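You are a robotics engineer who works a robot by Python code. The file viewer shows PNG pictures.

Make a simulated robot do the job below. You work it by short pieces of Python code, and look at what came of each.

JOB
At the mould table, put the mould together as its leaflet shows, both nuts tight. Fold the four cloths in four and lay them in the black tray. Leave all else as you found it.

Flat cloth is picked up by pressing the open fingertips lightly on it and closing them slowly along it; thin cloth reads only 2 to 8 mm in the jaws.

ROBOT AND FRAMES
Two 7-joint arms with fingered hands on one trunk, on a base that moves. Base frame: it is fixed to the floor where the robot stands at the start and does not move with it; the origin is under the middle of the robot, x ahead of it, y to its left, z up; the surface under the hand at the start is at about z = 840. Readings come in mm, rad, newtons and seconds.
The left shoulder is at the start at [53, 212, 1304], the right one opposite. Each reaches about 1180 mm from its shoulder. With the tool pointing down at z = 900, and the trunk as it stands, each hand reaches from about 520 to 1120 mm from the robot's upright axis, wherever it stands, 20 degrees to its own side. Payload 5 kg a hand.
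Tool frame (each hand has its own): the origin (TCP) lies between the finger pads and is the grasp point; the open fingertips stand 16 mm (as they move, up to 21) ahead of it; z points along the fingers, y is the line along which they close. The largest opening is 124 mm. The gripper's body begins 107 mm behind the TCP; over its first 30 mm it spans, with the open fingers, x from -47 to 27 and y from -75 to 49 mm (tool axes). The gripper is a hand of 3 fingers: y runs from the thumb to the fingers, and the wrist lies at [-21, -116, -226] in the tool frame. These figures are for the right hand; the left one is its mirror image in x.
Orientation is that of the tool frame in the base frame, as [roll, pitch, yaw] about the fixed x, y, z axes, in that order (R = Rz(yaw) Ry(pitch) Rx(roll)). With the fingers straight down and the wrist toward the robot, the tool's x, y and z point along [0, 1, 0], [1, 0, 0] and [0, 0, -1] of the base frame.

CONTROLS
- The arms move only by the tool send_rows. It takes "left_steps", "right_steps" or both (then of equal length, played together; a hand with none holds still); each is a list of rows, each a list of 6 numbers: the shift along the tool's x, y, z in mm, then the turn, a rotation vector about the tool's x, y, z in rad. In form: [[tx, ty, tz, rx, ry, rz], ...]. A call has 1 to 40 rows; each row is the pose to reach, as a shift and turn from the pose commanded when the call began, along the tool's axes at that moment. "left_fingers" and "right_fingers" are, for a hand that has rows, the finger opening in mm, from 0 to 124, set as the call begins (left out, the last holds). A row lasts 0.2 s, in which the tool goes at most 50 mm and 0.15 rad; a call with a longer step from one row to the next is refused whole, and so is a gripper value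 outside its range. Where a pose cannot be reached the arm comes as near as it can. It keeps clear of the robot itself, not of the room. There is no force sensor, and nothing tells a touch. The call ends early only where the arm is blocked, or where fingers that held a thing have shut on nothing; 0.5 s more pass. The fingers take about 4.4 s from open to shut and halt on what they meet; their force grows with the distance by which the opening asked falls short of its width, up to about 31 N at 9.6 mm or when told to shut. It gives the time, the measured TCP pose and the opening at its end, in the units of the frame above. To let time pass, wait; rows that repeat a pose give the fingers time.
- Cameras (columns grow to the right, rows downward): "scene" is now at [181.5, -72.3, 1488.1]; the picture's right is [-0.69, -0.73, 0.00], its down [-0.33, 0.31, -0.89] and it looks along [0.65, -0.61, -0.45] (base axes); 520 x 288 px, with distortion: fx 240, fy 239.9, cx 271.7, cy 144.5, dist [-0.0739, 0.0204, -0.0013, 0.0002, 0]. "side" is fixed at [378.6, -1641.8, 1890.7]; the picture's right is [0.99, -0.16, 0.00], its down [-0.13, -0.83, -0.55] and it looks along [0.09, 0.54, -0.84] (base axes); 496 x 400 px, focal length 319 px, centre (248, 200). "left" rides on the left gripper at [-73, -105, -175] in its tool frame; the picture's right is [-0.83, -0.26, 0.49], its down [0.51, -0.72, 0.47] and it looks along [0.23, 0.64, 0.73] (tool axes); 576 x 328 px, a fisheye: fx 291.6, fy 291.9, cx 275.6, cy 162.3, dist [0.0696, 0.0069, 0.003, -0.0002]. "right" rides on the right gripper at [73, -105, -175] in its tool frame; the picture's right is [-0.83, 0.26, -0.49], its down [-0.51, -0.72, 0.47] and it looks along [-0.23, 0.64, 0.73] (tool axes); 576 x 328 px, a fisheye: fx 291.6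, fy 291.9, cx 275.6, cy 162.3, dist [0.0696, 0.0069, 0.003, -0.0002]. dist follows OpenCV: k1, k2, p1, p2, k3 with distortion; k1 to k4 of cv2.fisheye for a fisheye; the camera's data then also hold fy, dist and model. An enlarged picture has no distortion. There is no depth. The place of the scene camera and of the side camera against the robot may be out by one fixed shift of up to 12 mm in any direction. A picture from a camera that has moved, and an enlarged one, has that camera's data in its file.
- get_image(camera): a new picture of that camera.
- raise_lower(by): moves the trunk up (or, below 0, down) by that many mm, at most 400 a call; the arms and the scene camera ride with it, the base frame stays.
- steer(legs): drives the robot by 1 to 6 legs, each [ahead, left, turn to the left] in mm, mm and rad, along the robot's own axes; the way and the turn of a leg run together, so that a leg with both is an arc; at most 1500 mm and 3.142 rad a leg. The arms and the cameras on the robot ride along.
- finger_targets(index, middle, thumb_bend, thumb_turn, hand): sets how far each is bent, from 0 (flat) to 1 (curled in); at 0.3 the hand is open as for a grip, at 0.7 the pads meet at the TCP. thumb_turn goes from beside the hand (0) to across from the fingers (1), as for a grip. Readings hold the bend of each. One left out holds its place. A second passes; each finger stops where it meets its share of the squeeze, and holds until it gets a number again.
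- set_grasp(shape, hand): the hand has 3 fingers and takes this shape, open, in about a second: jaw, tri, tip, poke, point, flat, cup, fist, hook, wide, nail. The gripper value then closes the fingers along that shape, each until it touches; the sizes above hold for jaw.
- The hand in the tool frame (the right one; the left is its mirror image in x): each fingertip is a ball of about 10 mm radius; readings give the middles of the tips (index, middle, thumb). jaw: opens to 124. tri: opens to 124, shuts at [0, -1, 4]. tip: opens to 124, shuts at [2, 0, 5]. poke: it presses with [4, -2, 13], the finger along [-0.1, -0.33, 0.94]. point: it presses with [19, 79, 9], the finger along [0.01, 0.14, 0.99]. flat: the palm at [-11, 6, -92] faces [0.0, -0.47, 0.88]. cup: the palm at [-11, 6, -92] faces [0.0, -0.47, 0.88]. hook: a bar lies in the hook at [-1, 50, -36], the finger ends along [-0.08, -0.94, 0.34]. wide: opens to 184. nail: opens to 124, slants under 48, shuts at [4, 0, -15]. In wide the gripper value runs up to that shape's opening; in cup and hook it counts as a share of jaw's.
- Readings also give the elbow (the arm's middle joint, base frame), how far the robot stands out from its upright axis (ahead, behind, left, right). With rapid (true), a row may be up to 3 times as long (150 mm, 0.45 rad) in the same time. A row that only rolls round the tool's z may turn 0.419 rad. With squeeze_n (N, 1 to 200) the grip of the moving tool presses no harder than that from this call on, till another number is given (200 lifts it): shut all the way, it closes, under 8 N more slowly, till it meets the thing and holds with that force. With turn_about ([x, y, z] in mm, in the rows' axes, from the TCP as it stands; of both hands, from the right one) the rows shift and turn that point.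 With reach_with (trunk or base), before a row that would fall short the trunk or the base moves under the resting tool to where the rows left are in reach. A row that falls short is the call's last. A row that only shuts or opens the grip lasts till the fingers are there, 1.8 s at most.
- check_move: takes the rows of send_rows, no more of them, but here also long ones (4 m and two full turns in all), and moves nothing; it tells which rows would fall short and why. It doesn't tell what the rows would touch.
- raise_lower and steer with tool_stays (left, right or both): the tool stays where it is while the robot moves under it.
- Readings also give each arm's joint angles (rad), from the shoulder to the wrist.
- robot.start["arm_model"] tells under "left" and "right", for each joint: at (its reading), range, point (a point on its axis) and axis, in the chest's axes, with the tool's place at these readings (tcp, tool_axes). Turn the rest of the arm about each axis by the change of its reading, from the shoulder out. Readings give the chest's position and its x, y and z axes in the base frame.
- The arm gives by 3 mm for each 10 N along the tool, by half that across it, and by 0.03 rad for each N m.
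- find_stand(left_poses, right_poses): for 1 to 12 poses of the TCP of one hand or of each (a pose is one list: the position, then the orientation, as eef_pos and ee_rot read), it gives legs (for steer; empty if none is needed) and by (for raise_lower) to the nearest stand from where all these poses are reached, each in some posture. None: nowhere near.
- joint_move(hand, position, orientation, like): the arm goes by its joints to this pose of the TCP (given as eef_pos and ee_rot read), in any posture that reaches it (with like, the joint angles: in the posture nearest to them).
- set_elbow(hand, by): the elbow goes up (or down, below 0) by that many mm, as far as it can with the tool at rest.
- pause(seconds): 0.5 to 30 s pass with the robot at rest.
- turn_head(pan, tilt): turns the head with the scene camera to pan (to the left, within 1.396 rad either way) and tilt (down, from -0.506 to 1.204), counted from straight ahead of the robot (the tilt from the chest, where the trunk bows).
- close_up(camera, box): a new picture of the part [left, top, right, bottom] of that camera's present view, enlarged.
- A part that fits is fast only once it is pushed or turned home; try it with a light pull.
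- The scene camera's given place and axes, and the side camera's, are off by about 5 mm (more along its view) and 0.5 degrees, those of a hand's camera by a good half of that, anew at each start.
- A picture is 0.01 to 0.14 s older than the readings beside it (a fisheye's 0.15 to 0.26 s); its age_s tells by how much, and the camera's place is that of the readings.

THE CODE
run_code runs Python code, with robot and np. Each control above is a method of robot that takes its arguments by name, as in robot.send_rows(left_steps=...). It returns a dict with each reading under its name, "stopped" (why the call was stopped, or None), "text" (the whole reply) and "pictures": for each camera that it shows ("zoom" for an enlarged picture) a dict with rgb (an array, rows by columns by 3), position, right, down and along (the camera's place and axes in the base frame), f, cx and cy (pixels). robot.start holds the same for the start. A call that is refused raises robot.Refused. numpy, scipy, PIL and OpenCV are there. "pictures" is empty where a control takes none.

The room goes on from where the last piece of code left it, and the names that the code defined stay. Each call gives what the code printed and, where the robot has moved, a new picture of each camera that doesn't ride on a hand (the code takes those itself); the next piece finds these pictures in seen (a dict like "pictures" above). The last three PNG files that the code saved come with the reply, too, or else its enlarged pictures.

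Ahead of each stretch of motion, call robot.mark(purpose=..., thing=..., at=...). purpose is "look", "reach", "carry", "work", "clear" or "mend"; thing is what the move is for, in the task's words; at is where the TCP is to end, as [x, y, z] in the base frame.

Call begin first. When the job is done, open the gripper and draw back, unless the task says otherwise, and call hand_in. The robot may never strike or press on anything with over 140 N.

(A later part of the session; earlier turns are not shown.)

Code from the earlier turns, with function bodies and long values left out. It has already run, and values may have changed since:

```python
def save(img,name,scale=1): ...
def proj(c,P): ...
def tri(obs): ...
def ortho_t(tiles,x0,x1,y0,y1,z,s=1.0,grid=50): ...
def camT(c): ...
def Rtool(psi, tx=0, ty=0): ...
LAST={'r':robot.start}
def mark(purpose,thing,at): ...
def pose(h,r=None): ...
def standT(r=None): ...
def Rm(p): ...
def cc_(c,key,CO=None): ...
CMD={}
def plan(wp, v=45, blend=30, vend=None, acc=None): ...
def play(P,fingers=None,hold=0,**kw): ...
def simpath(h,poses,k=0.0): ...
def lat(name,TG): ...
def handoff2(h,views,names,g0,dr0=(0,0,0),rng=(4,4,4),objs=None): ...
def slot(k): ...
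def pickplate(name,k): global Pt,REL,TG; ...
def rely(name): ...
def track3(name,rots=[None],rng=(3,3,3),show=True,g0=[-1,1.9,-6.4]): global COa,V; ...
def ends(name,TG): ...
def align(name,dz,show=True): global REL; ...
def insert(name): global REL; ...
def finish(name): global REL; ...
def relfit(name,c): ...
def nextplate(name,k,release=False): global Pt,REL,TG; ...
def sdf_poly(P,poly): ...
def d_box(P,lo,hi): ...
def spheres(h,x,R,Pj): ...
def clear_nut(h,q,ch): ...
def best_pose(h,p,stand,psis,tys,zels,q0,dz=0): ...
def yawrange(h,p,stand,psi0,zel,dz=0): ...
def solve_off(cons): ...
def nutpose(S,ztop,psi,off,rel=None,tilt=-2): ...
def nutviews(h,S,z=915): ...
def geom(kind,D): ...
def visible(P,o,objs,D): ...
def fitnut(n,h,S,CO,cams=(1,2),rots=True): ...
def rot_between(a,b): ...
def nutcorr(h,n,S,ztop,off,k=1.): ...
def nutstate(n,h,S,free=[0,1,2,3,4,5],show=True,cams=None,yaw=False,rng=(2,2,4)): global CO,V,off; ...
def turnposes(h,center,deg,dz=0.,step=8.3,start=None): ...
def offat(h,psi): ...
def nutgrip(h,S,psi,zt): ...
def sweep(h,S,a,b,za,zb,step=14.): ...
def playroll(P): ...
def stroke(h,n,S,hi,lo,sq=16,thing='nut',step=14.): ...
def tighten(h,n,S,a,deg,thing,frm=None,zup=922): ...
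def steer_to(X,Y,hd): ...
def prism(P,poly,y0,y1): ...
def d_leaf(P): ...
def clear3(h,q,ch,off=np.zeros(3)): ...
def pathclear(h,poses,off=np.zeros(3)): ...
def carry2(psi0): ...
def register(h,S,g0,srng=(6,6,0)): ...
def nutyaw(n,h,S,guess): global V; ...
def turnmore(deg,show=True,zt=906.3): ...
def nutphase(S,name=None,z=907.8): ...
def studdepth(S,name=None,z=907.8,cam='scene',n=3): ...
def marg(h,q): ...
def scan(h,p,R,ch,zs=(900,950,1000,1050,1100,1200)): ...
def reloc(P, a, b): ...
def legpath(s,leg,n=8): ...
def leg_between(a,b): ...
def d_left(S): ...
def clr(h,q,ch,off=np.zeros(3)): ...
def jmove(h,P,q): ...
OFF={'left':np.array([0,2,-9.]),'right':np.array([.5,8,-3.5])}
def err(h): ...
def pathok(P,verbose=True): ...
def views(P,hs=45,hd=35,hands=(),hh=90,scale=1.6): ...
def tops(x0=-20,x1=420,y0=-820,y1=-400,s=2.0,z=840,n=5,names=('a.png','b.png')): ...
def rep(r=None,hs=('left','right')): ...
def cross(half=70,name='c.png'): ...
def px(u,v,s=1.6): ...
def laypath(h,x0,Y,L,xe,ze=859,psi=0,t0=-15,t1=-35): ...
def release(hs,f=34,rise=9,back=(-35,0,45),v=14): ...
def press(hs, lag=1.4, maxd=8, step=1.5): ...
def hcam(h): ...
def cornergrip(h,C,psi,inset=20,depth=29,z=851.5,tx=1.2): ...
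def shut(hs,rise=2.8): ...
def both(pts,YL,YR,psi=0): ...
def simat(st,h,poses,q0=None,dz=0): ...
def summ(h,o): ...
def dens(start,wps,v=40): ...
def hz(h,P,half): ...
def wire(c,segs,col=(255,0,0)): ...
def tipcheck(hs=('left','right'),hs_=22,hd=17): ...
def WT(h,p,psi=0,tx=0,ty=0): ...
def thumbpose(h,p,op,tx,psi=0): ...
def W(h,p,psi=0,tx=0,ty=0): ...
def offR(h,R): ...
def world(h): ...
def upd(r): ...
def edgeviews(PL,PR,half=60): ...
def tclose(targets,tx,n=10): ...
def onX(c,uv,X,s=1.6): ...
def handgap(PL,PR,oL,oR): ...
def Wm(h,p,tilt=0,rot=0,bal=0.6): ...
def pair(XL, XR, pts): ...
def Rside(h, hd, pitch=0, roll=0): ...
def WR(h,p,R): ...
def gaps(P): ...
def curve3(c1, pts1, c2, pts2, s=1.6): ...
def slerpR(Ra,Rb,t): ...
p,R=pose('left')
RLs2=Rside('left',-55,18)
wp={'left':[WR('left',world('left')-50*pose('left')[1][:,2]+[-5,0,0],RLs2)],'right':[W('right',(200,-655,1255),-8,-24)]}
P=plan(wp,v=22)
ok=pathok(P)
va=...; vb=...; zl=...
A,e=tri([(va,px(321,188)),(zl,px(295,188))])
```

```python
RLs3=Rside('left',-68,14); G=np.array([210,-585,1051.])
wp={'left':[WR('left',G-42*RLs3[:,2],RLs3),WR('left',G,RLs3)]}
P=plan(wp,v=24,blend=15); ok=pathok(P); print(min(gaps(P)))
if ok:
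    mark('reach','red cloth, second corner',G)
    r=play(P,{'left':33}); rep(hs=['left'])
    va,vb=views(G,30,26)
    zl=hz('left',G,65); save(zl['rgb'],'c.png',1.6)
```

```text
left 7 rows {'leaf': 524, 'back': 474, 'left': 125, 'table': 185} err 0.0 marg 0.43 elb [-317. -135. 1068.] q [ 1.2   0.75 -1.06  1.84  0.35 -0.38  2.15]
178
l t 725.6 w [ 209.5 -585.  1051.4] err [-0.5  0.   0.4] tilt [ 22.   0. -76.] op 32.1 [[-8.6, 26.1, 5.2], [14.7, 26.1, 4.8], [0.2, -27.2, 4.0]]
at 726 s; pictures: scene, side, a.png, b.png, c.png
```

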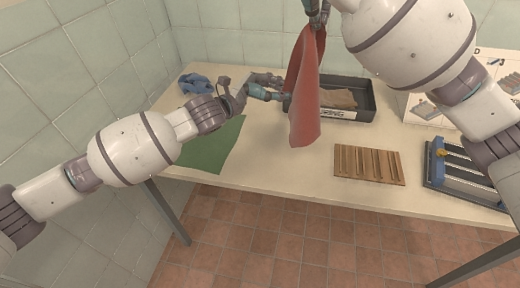

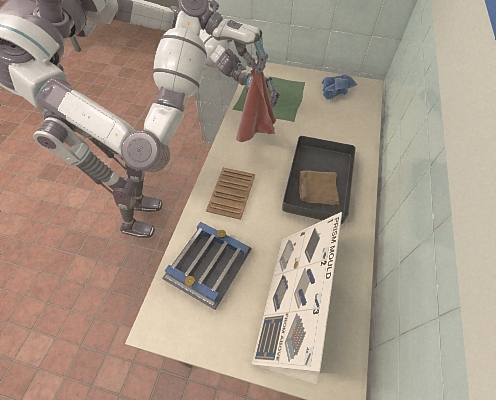

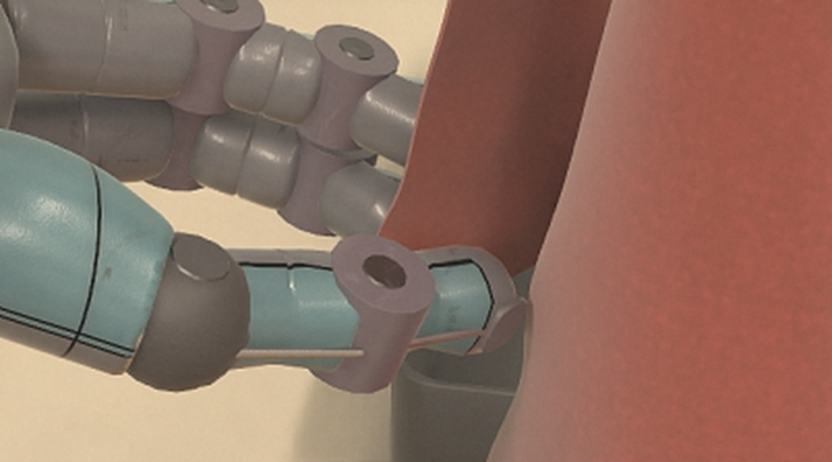

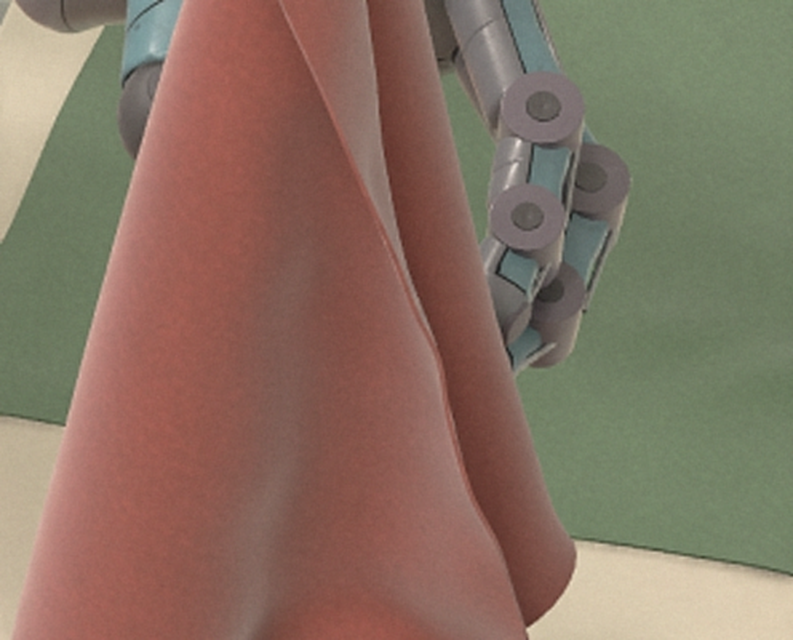

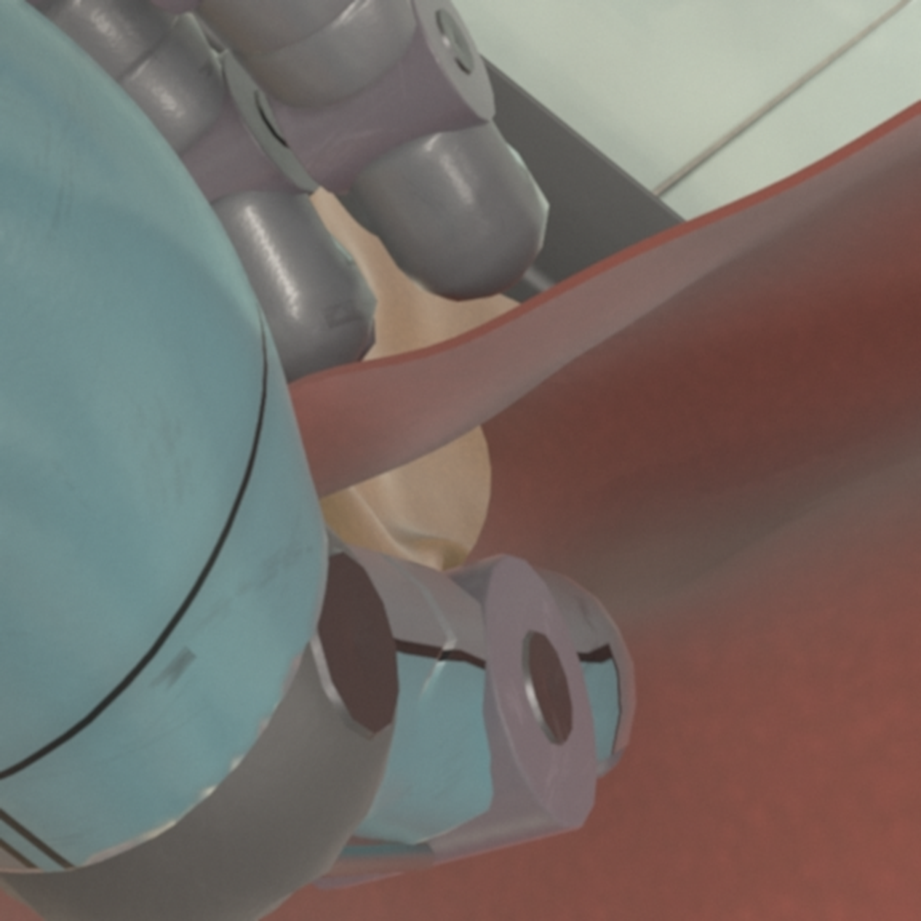

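```python
mark('work','red cloth, pinch the second corner',G)
r=play({'left':[CMD['left']]},{'left':0}); rep(hs=['left'])
if r['left_opening']>6: r=play({'left':[CMD['left']]}); rep(hs=['left'])
zl=hz('left',G,65); save(zl['rgb'],'c.png',1.6)
va,vb=views(G,30,26)
YL,YR=-471,-721
RLe=Rtool(0,-12,0)
wp={'left':[WR('left',(240,-520,1100),slerpR(CMD['left'][1],RLe,.5)),W('left',(290,YL,1170),0,-12)],
    'right':[W('right',(240,-690,1220),-4,-18),W('right',(290,YR,1170),0,-12)]}
P=plan(wp,v=34); ok=pathok(P); print(min(gaps(P)),[round(np.linalg.norm(a[0]+OFF['left']-b[0]-OFF['right'])) for a,b in zip(P['left'],P['right'])])
```

```text
l t 728.2 w [ 209.6 -584.5 1051.3] err [-0.4  0.5  0.3] tilt [ 22.   0. -76.] op 0.0 [[-9.1, 5.1, 5.6], [14.5, 5.6, 3.7], [1.5, -8.9, 3.9]]
left 15 rows {'leaf': 528, 'back': 384, 'left': 115, 'table': 194} err 0.0 marg 0.67 elb [-205. -161. 1379.] q [ 2.14  0.65 -1.72  1.6   1.03 -0.99  1.02]
right 15 rows {'leaf': 357, 'back': 384, 'left': 620, 'table': 262} err 0.0 marg 0.1 elb [  -79. -1072.  1147.] q [ 1.49  0.56 -0.79  1.75  0.51 -1.62  0.85]
60 [213, 209, 205, 202, 202, 203, 206, 208, 210, 214, 220, 227, 237, 245, 250]
at 730 s; pictures: scene, side, c.png, a.png, b.png
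```

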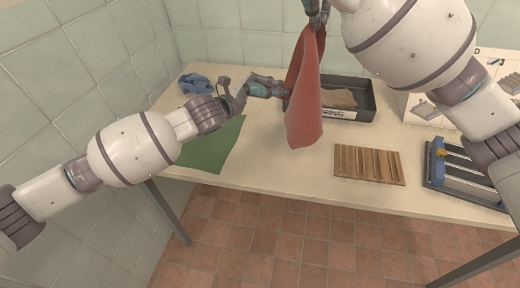

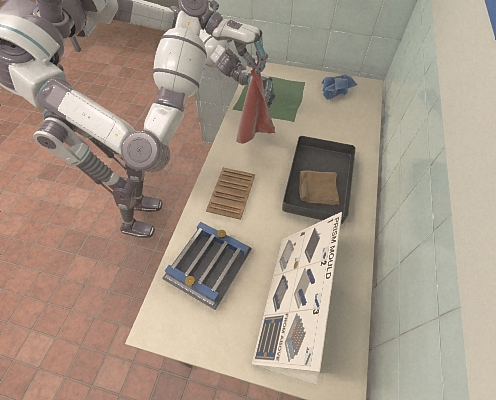

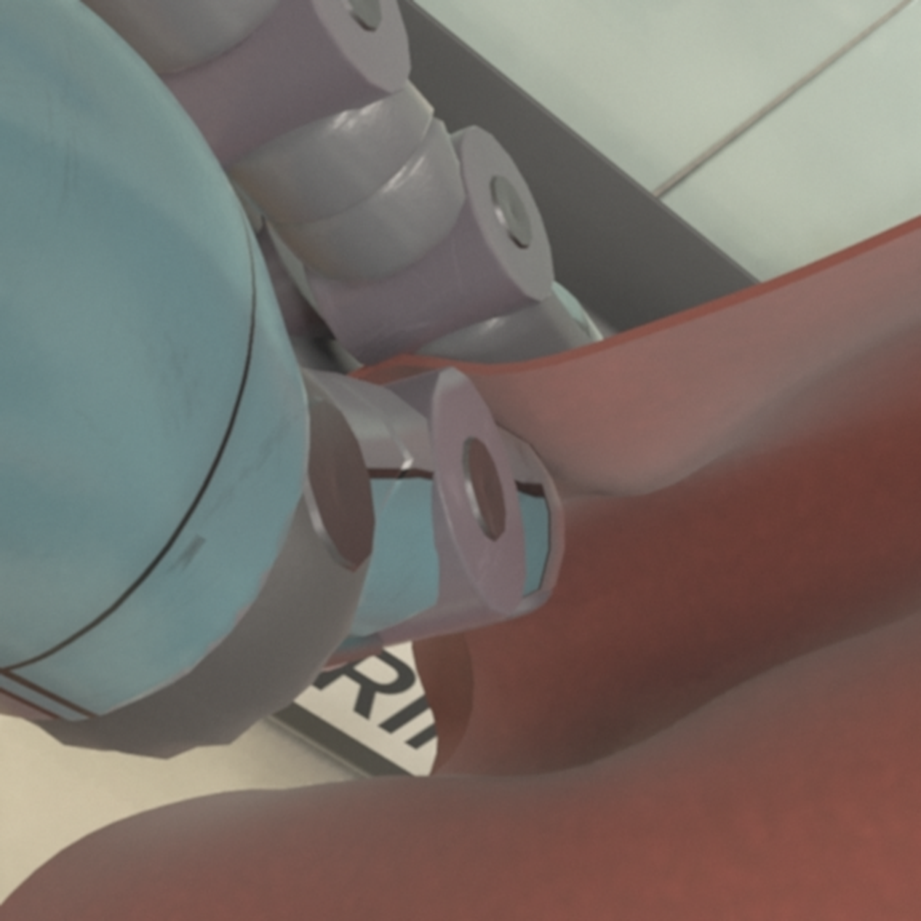

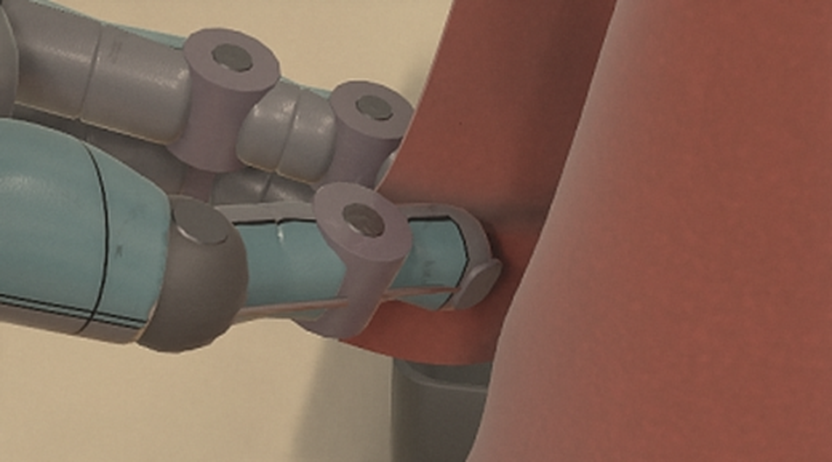

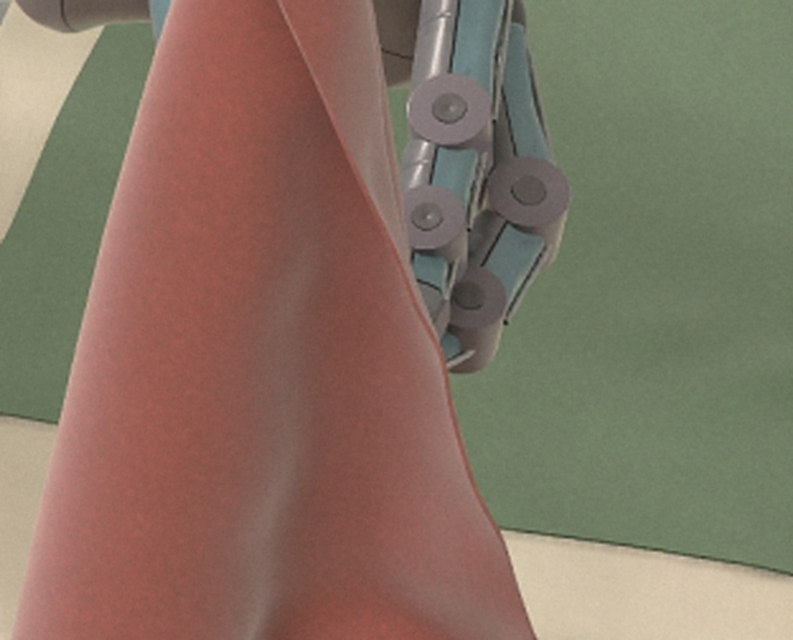

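```python
ZL=[(326,1128,-12),(268,1100,-9),(195,1050,-5),(122,972,-2),(115,965,2),(180,947,12),(225,903,24),(243,862,32)]
wz=both(ZL,YL,YR)
for h in ('left','right'):
    q=simpath(h,P[h])[-1][0]; summ(h,simat(standT(),h,dens(P[h][-1],wz[h]),q))
mark('work','red cloth, spread it between both hands',(290,YL,1170))
r=play(P); rep()
va,vb=views((285,-596,1010),85,70)
```

```text
left err 0.0 marg 0.56 joint 4 row 8 / 15 {'leaf': 512, 'back': 359, 'left': 123, 'table': 10} elb [-125. -281. 1248.] q [ 1.83  0.35 -1.82  0.99  1.6  -1.2   0.51]
  right err 0.0 marg 0.32 joint 6 row 9 / 15 {'leaf': 281, 'back': 359, 'left': 706, 'table': 11} elb [  -95. -1006.  1069.] q [ 1.33  0.41 -0.86  1.21  0.84 -1.66  0.68]
l t 733.4 w [ 288.6 -477.1 1170.8] err [-1.4 -6.1  0.8] tilt [ -0.2 -11.8   0. ] op 0.0 [[-9.2, 4.2, 4.7], [14.5, 5.6, 3.7], [1.9, -8.2, 3.2]]
r t 733.4 w [ 288.7 -714.8 1170.3] err [-1.3  6.2  0.3] tilt [  0.1 -12.3   0.6] op 0.0 [[9.1, 3.7, 6.0], [-14.9, 3.2, 3.5], [-1.9, -7.9, 3.0]]
at 735 s; pictures: scene, side, a.png, b.png
```

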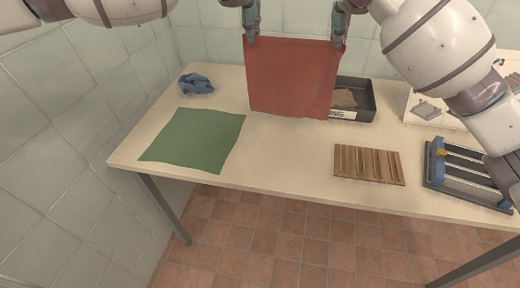

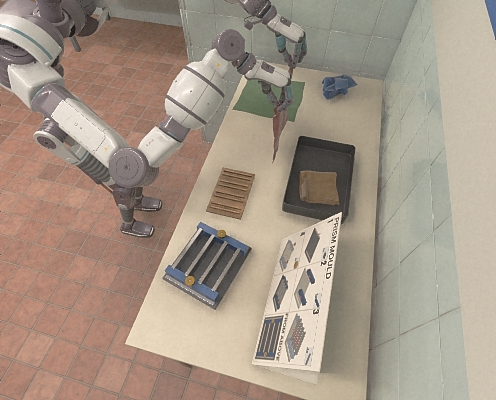

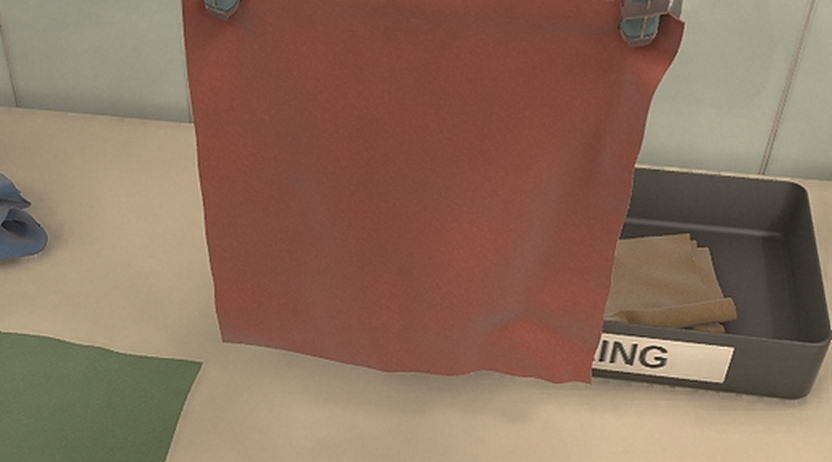

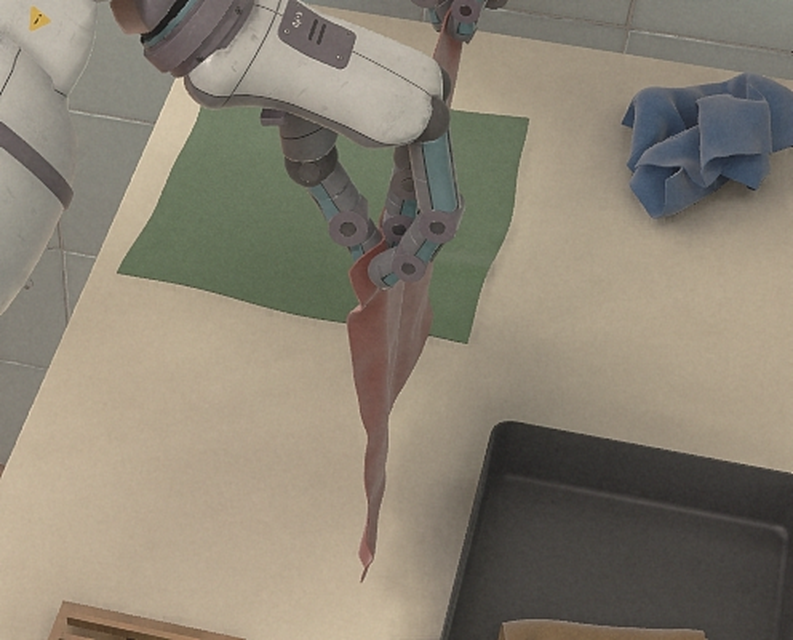

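```python
YL,YR=-480,-712
r=play(plan(both([(292,1168,-12)],YL,YR),v=10)); rep()
va,vb=views((285,-596,1030),100,70)
```

```text
l t 735.9 w [ 290.6 -480.7 1169. ] err [-1.4 -0.7  1. ] tilt [  0.1 -11.8   0.2] op 0.0 [[-9.2, 4.2, 4.7], [14.5, 5.6, 3.7], [1.9, -8.2, 3.2]]
r t 735.9 w [ 290.8 -710.5 1168.3] err [-1.2  1.5  0.3] tilt [  0.1 -11.9   0.2] op 0.0 [[9.1, 3.7, 6.0], [-14.9, 3.2, 3.5], [-1.9, -7.9, 3.0]]
at 737 s; pictures: scene, side, a.png, b.png
```

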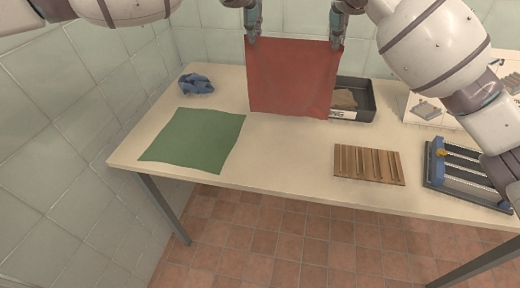

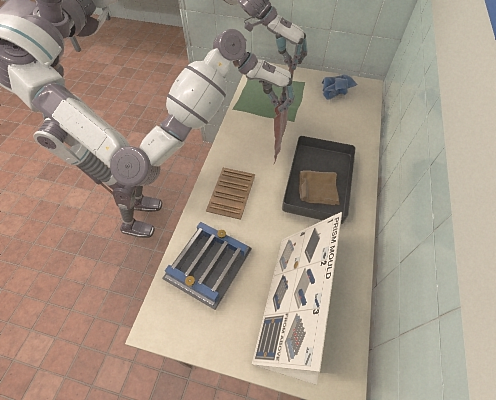

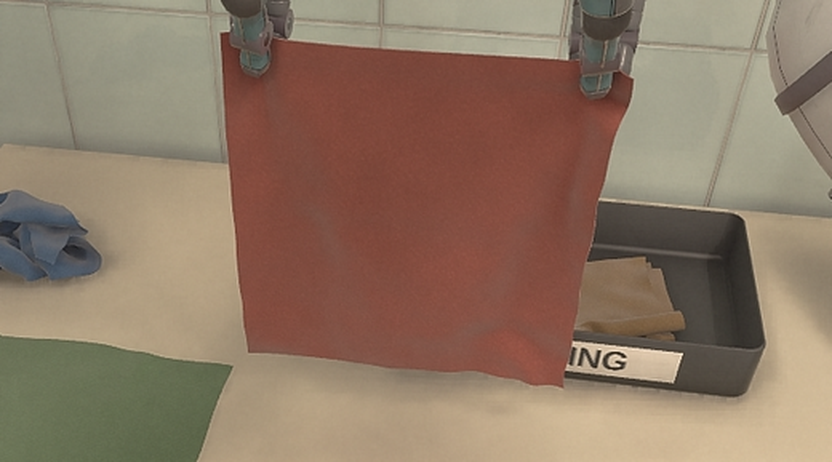

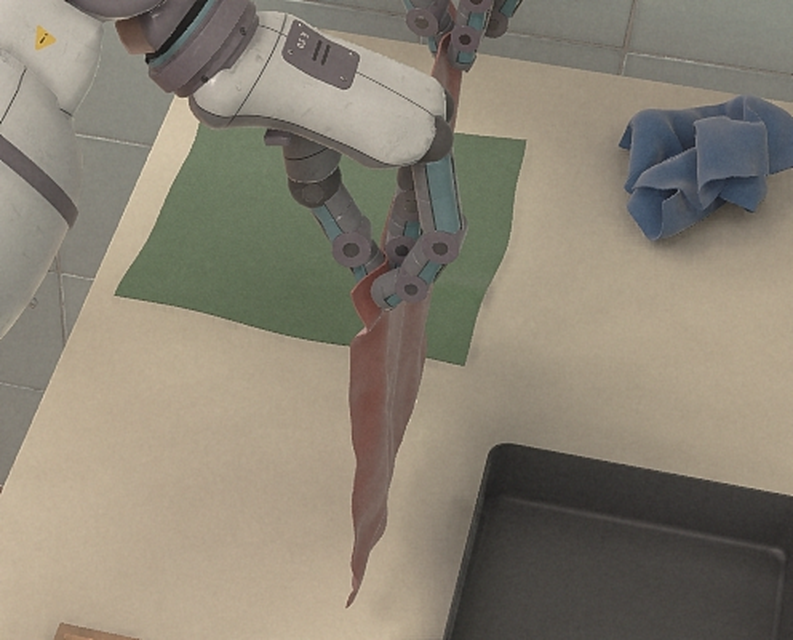

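```python
for nm,uv in [('TL',(221,33)),('top L',(290,41)),('top R',(570,61)),('TR',(633,78)),('BL',(248,352)),('BM',(400,368)),('BR',(564,387)),('thumbL',(255,63)),('thumbR',(596,84))]:
    print(nm,onX(va,uv,290 if 'thumb' not in nm else 282))
print(tri([(va,px(564,387)),(vb,px(348,606))]))
```

```text
TL [ 290. -451. 1177.]
top L [ 290. -501. 1175.]
top R [ 290. -696. 1175.]
TR [ 290. -739. 1166.]
BL [ 290. -448.  889.]
BM [ 290. -590.  891.]
BR [ 290. -736.  891.]
thumbL [ 282. -477. 1161.]
thumbR [ 282. -715. 1164.]
(array([ 291.33, -736.34,  890.01]), array([0.19, 0.19]))
at 737 s; pictures: none, as the robot has not moved
```

```python
YL,YR=-483,-710
wp=both([(322,1122,-12),(268,1096,-9),(195,1046,-5),(124,969,-2)],YL,YR)
P=plan(wp,v=28,blend=30); ok=pathok(P)
if ok:
    mark('work','red cloth, first fold: lay the lower half',(124,YL,969))
    r=play(P); rep()
    T2=tops(20,380,-790,-400,2.0)
    va,vb=views((170,-596,880),75,60); save(vb['rgb'],'c.png',1.6)
    T2=tops(20,380,-790,-400,2.0)
```

```text
left 13 rows {'leaf': 556, 'back': 365, 'left': 127, 'table': 143} err 0.0 marg 0.54 elb [-248. -111. 1298.] q [ 1.95  0.8  -1.82  1.97  0.82 -1.07  1.29]
right 13 rows {'leaf': 342, 'back': 365, 'left': 695, 'table': 143} err 0.0 marg 0.33 elb [ -165. -1121.  1040.] q [ 1.15  0.65 -0.87  2.07  0.45 -1.68  1.07]
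l t 739.6 w [ 123.4 -483.   969.2] err [-0.6 -0.   0.2] tilt [ 0.1 -2.3 -0.1] op 0.0 [[-9.2, 4.2, 4.7], [14.5, 5.6, 3.7], [2.1, -7.0, 3.6]]
r t 739.6 w [ 123.3 -710.1  968.9] err [-0.7 -0.1 -0.1] tilt [-0.  -2.3 -0.1] op 0.0 [[9.1, 3.7, 6.0], [-14.9, 3.2, 3.5], [-1.9, -7.9, 3.0]]
at 740 s; pictures: scene, side, c.png, a.png, b.png
```

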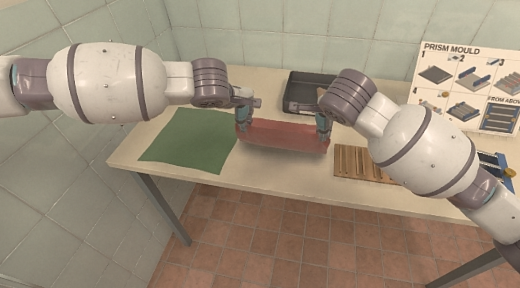

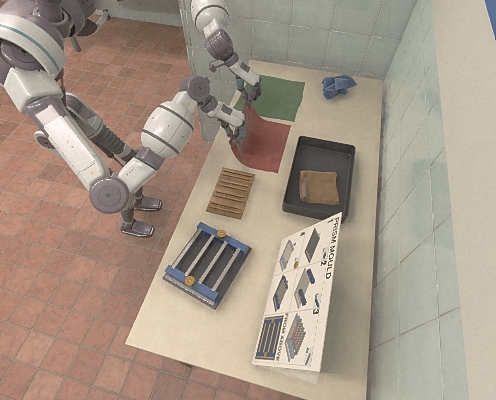

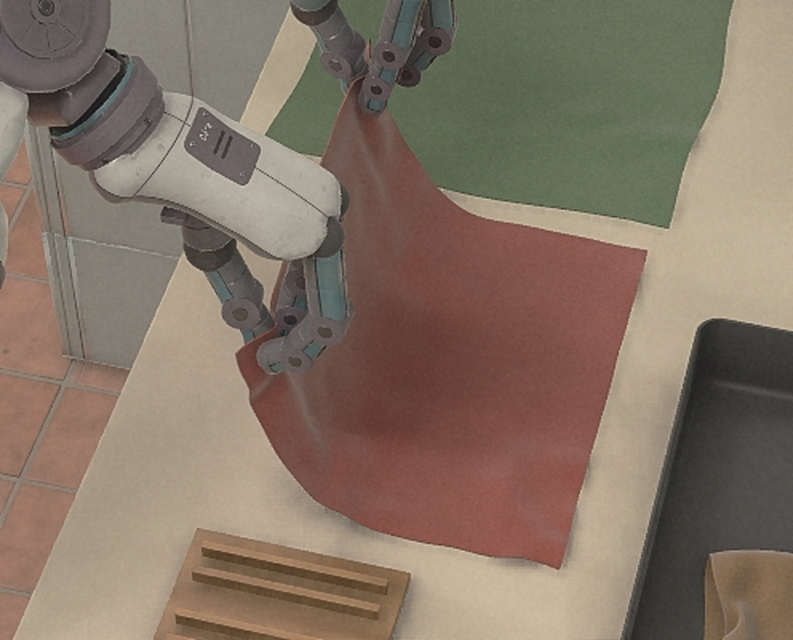

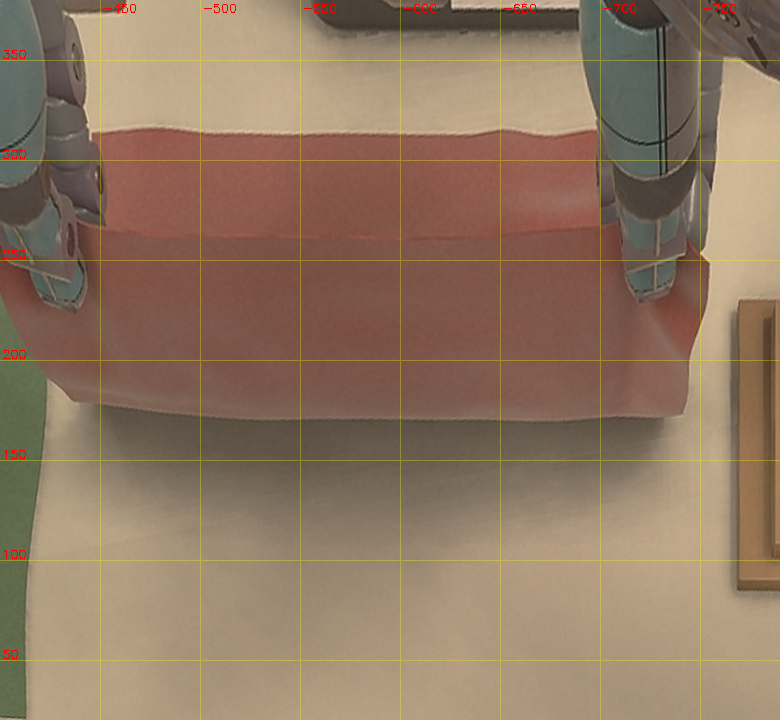

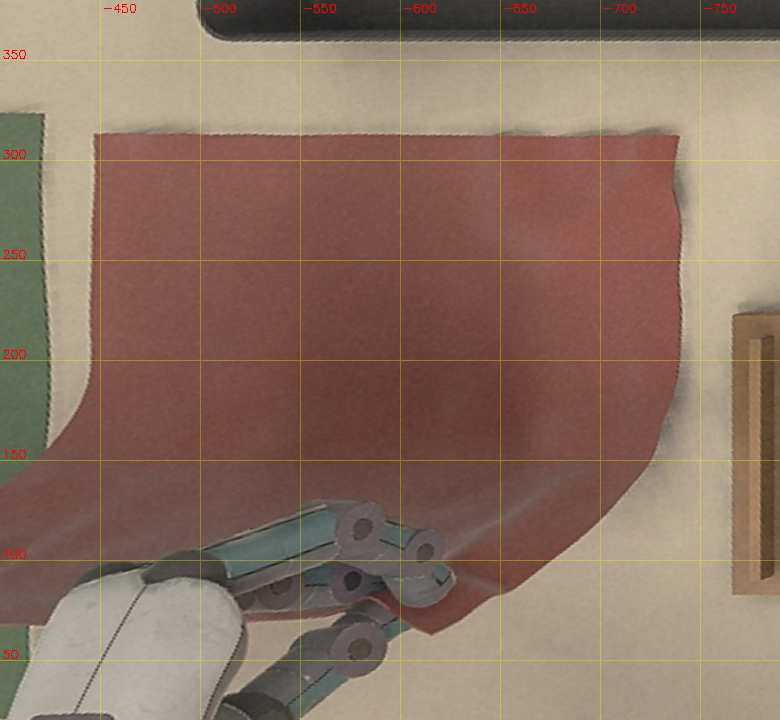

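```python
YL,YR=-481,-708
wp=both([(166,968,2),(233,949,12),(279,905,24),(296,870,31)],YL,YR)
P=plan(wp,v=24,blend=25); ok=pathok(P)
if ok:
    mark('work','red cloth, first fold: top edge onto the bottom edge',(296,YL,870))
    r=play(P); rep()
    va,vb=views((290,-596,860),70,55); save(vb['rgb'],'c.png',1.6)
    T2=tops(120,380,-790,-400,2.2)
```

```text
left 11 rows {'leaf': 488, 'back': 334, 'left': 131, 'table': 20} err 0.0 marg 0.58 elb [-102. -345. 1232.] q [ 1.8   0.21 -1.75  0.71  1.6  -1.24  0.37]
right 11 rows {'leaf': 282, 'back': 334, 'left': 693, 'table': 19} err 0.0 marg 0.33 elb [ -70. -960. 1096.] q [ 1.42  0.32 -0.86  0.99  0.82 -1.6   0.59]
l t 742.5 w [ 295.6 -480.4  870.5] err [-0.4  0.6  0.5] tilt [-0. 31.  0.] op 0.0 [[-9.2, 4.2, 4.7], [15.0, 6.1, 4.1], [2.1, -7.0, 3.6]]
r t 742.5 w [ 295.3 -707.9  871. ] err [-0.7  0.1  1. ] tilt [ 0.1 30.9 -0. ] op 0.0 [[9.1, 3.7, 6.0], [-13.9, 4.3, 4.6], [-1.6, -7.2, 2.4]]
at 743 s; pictures: scene, side, c.png, a.png, b.png
```

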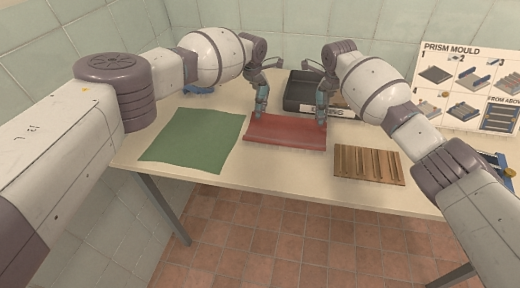

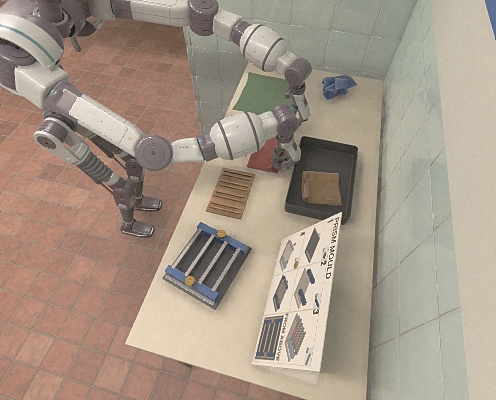

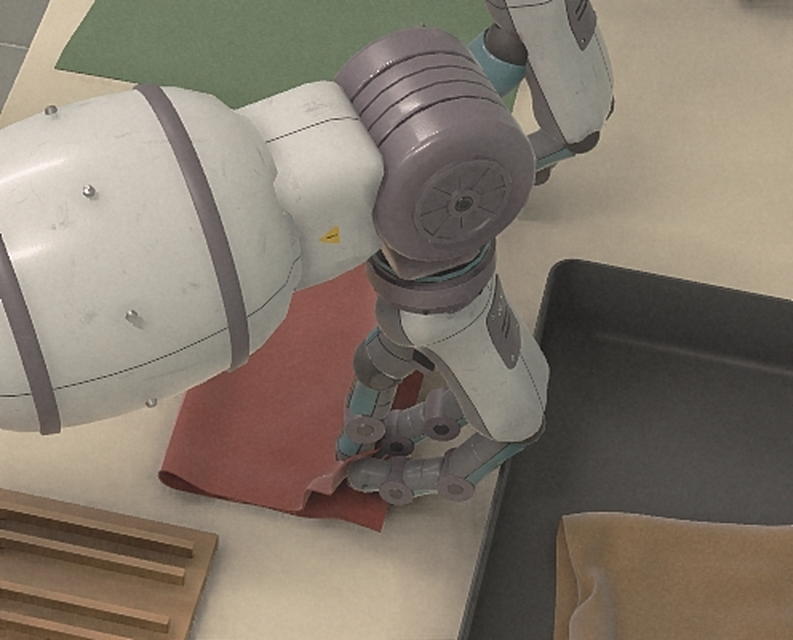

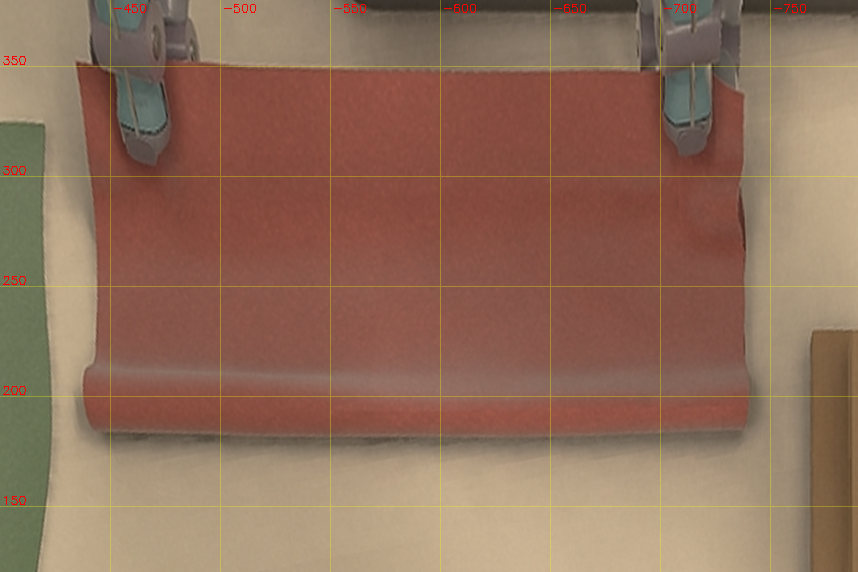

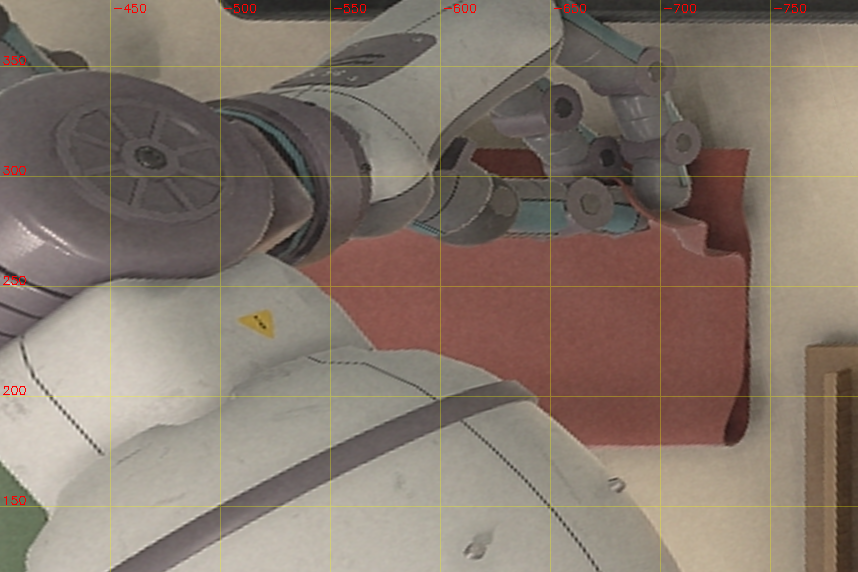

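```python
mark('clear','red cloth, first fold done',(300,YL,915))
r=play(plan(both([(297,868,28),(296,873,25)],YL,YR),v=5,blend=3),{'left':17,'right':17}); rep()
P=plan(both([(300,890,23),(303,925,18)],YL+4,YR-4),v=14,blend=10)
r=play(P); rep()
va,vb=views((270,-596,860),70,55); save(vb['rgb'],'c.png',1.6)
T2=tops(120,380,-790,-400,2.2)
```

```text
l t 744.8 w [ 295.5 -481.1  873. ] err [-0.5 -0.1  0. ] tilt [-0.1 24.9  0.2] op 18.8 [[-8.6, 18.9, 4.6], [15.5, 17.8, 4.8], [-0.2, -20.4, 2.9]]
r t 744.8 w [ 295.7 -708.1  873.4] err [-0.3 -0.1  0.4] tilt [ 0.1 25.1 -0.3] op 18.3 [[7.8, 18.1, 4.7], [-16.1, 18.9, 4.8], [0.2, -20.0, 3.7]]
l t 746.5 w [ 302.7 -476.   925.4] err [-0.3  1.   0.4] tilt [-0.  17.8  0. ] op 18.8 [[-8.6, 18.9, 4.6], [15.5, 17.8, 4.8], [-0.2, -20.4, 2.9]]
r t 746.5 w [ 302.8 -711.5  925.3] err [-0.2  0.5  0.3] tilt [ 0.  17.9  0.1] op 18.3 [[7.8, 18.1, 4.7], [-16.1, 18.9, 4.8], [0.2, -20.0, 3.7]]
at 746 s; pictures: scene, side, c.png, a.png, b.png
```

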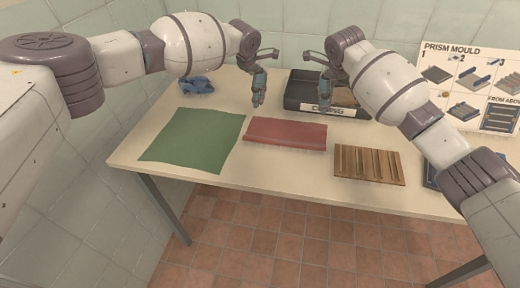

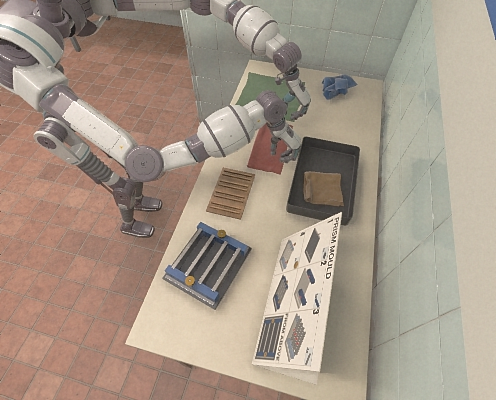

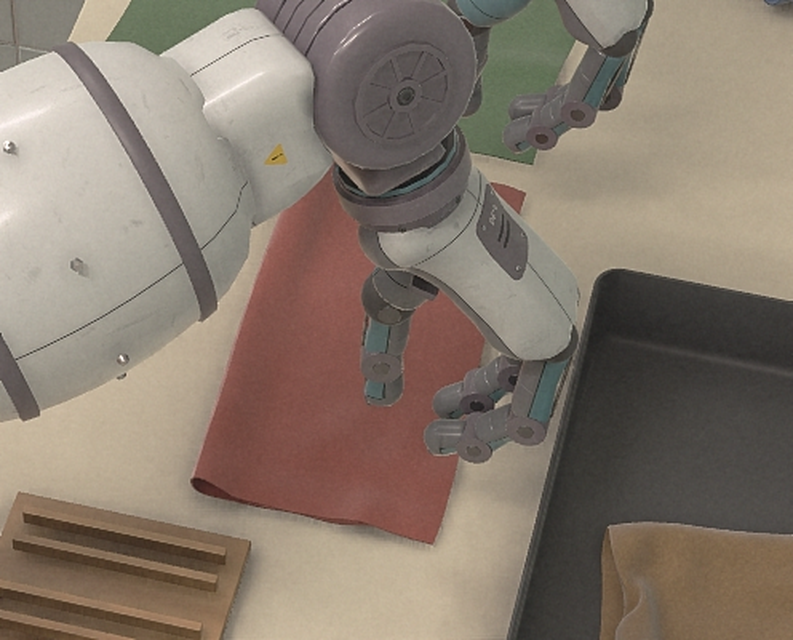

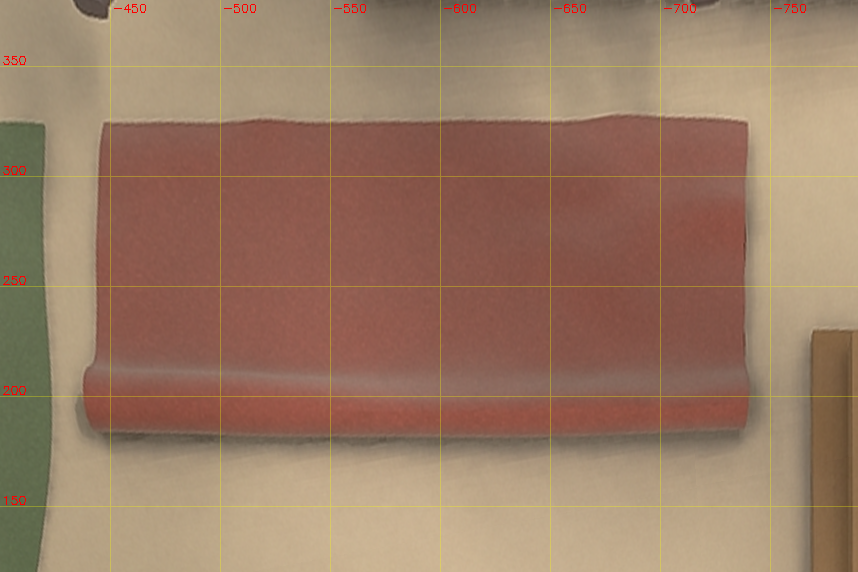

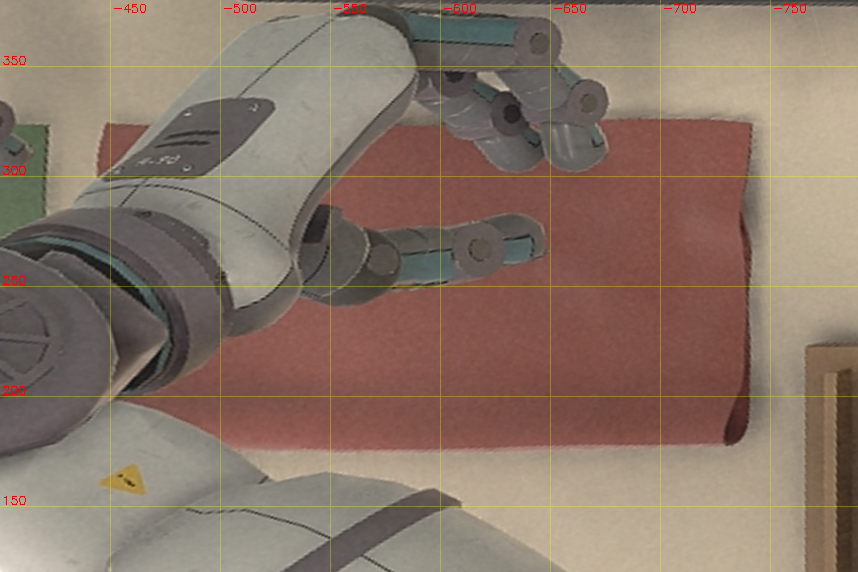

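```python
T2=tops(320,660,-960,-500,1.9,z=897)
c0=robot.start['pictures']['side']
c0=cc_(camT(c0),'side')
save(ortho_t([c0],320,660,-960,-500,897,1.9,50),'c.png')
```

```text
at 746 s; pictures: a.png, b.png, c.png
```

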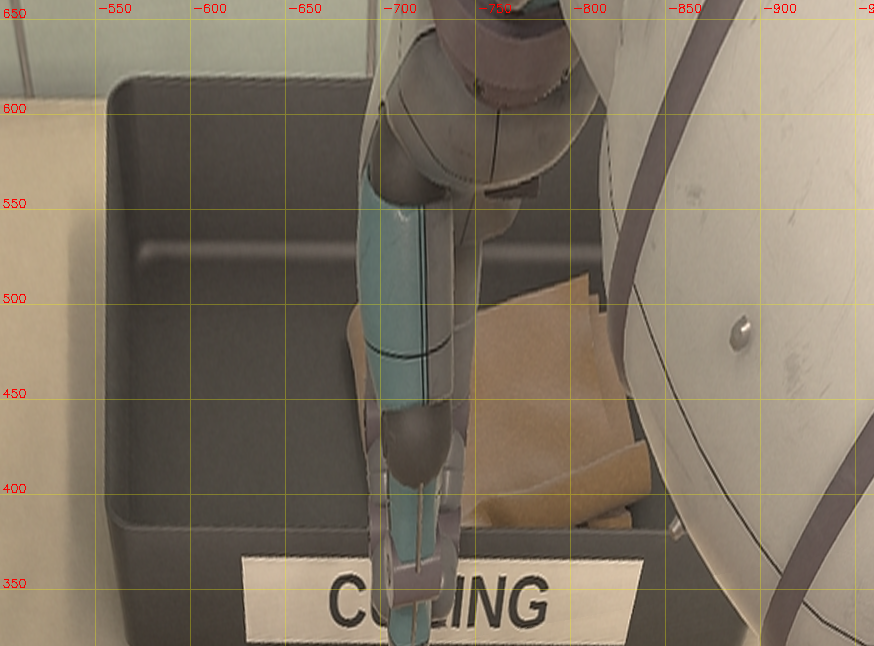

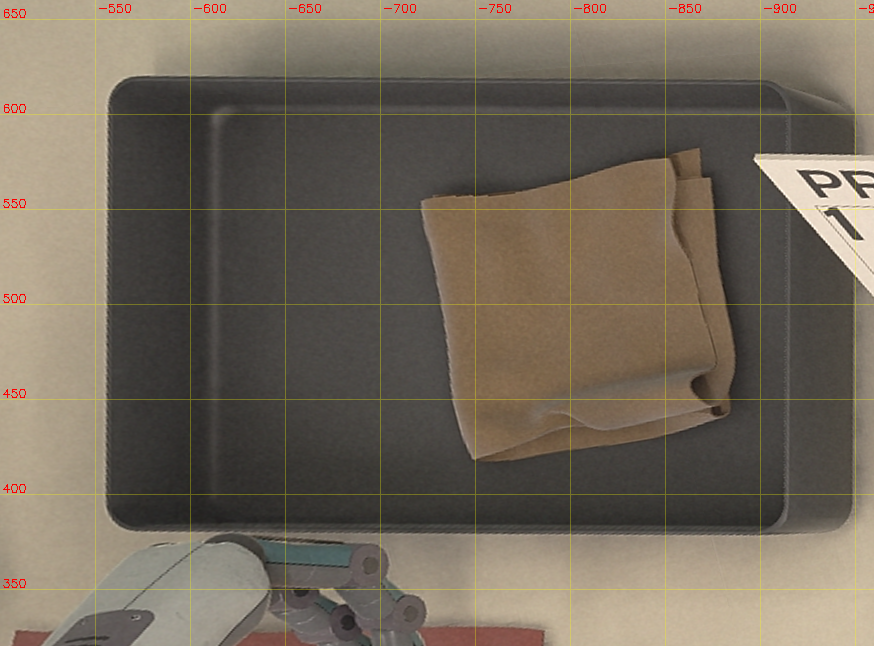

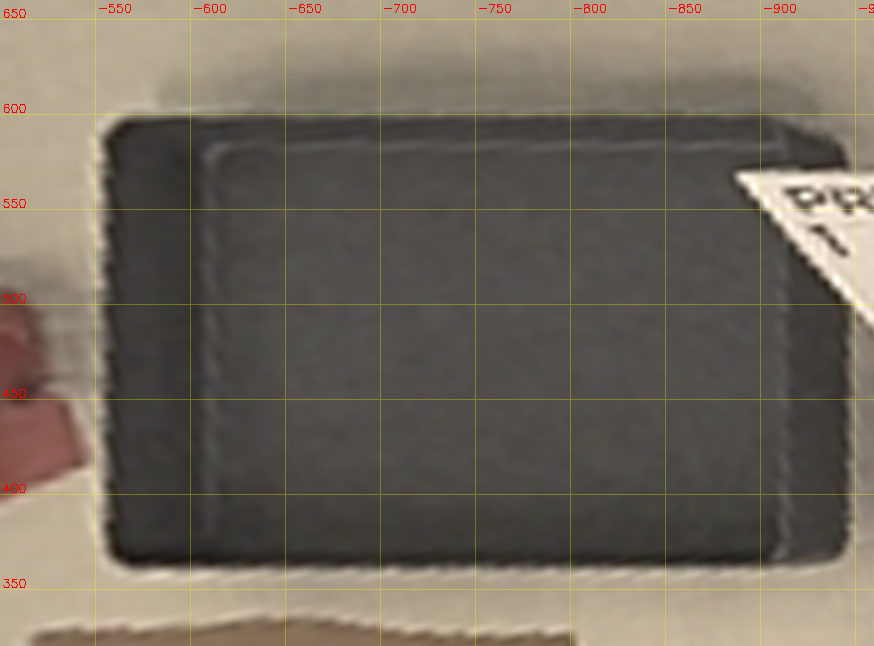

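```python
TRAY=dict(x0=381,x1=620,y0=-915,y1=-556)
YM=-592.5; XR,XL=198,291
wp={'left':[W('left',(298,-490,945),-45,6),Wm('left',(XL,-545,925)),Wm('left',(XL,YM,885)),Wm('left',(XL,YM,860))],
    'right':[W('right',(240,-700,945),45,6),Wm('right',(XR,-640,925)),Wm('right',(XR,YM,885)),Wm('right',(XR,YM,860))]}
P=plan(wp,v=40,blend=20); ok=pathok(P); g=gaps(P); print(ok,g)
```

```text
left 18 rows {'leaf': 374, 'back': 347, 'left': 246, 'table': 35} err 0.0 marg 0.57 elb [-108. -367. 1175.] q [ 1.65  0.17 -1.43  0.65  1.96 -1.24 -1.39]
right 18 rows {'leaf': 294, 'back': 350, 'left': 599, 'table': 35} err 0.0 marg 0.45 elb [ -109. -1008.  1044.] q [ 1.27  0.41 -0.9   1.33  1.34 -1.27 -0.81]
True [50, 61, 78, 97, 119, 118, 110, 99, 81, 65, 51, 41, 36, 35, 26, 17, 10, 9]
at 746 s; pictures: scene, side
```

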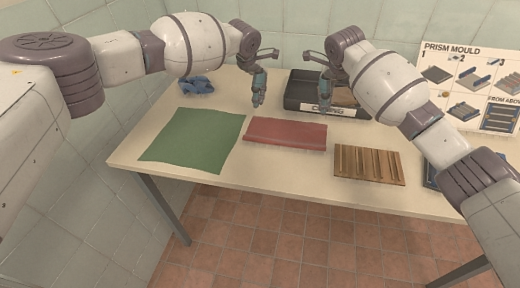

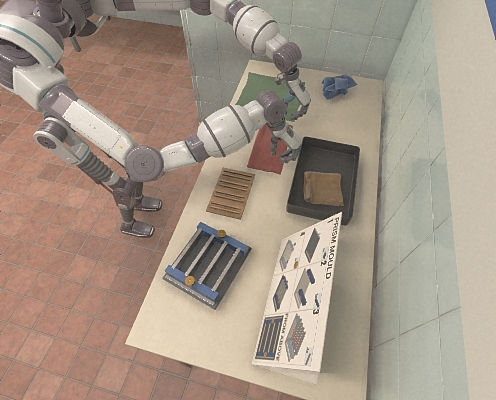

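```python
mark('reach','red cloth, middle ridge for the second fold',(XL,YM,856))
wp['left'][-1]=Wm('left',(XL,YM,857)); wp['right'][-1]=Wm('right',(XR,YM,857))
P=plan(wp,v=40,blend=20)
r=play(P,{'left':80,'right':80}); rep()
press(['left','right'],lag=1.8); rep()
va,vb=views((245,YM,850),55,45)
```

```text
l t 750.6 w [ 291.3 -592.   858.4] err [0.3 0.5 1.4] tilt [-89.8   0.7   0.2] op 77.8 [[-7.8, 50.1, 4.9], [15.1, 48.8, 5.2], [0.4, -50.1, 3.2]]
r t 750.6 w [ 197.2 -592.3  857.9] err [-0.8  0.2  0.9] tilt [89.8  0.5  0. ] op 78.0 [[8.1, 48.4, 5.1], [-15.8, 49.1, 5.0], [0.5, -49.9, 4.5]]
pressed {'left': (np.float64(851.9), np.float64(1.9)), 'right': (np.float64(850.3), np.float64(1.0))}
l t 753.9 w [ 290.4 -592.1  851.9] err [-0.6  0.4  3.3] tilt [-89.8   0.3   0.4] op 78.4 [[-7.8, 50.1, 4.9], [16.0, 49.5, 5.2], [0.4, -50.1, 3.2]]
r t 753.9 w [ 197.3 -592.   850.3] err [-0.7  0.5  1.9] tilt [89.8  0.2 -0.1] op 80.2 [[7.6, 50.1, 5.5], [-15.8, 49.1, 5.0], [0.4, -50.7, 4.2]]
at 754 s; pictures: scene, side, a.png, b.png
```

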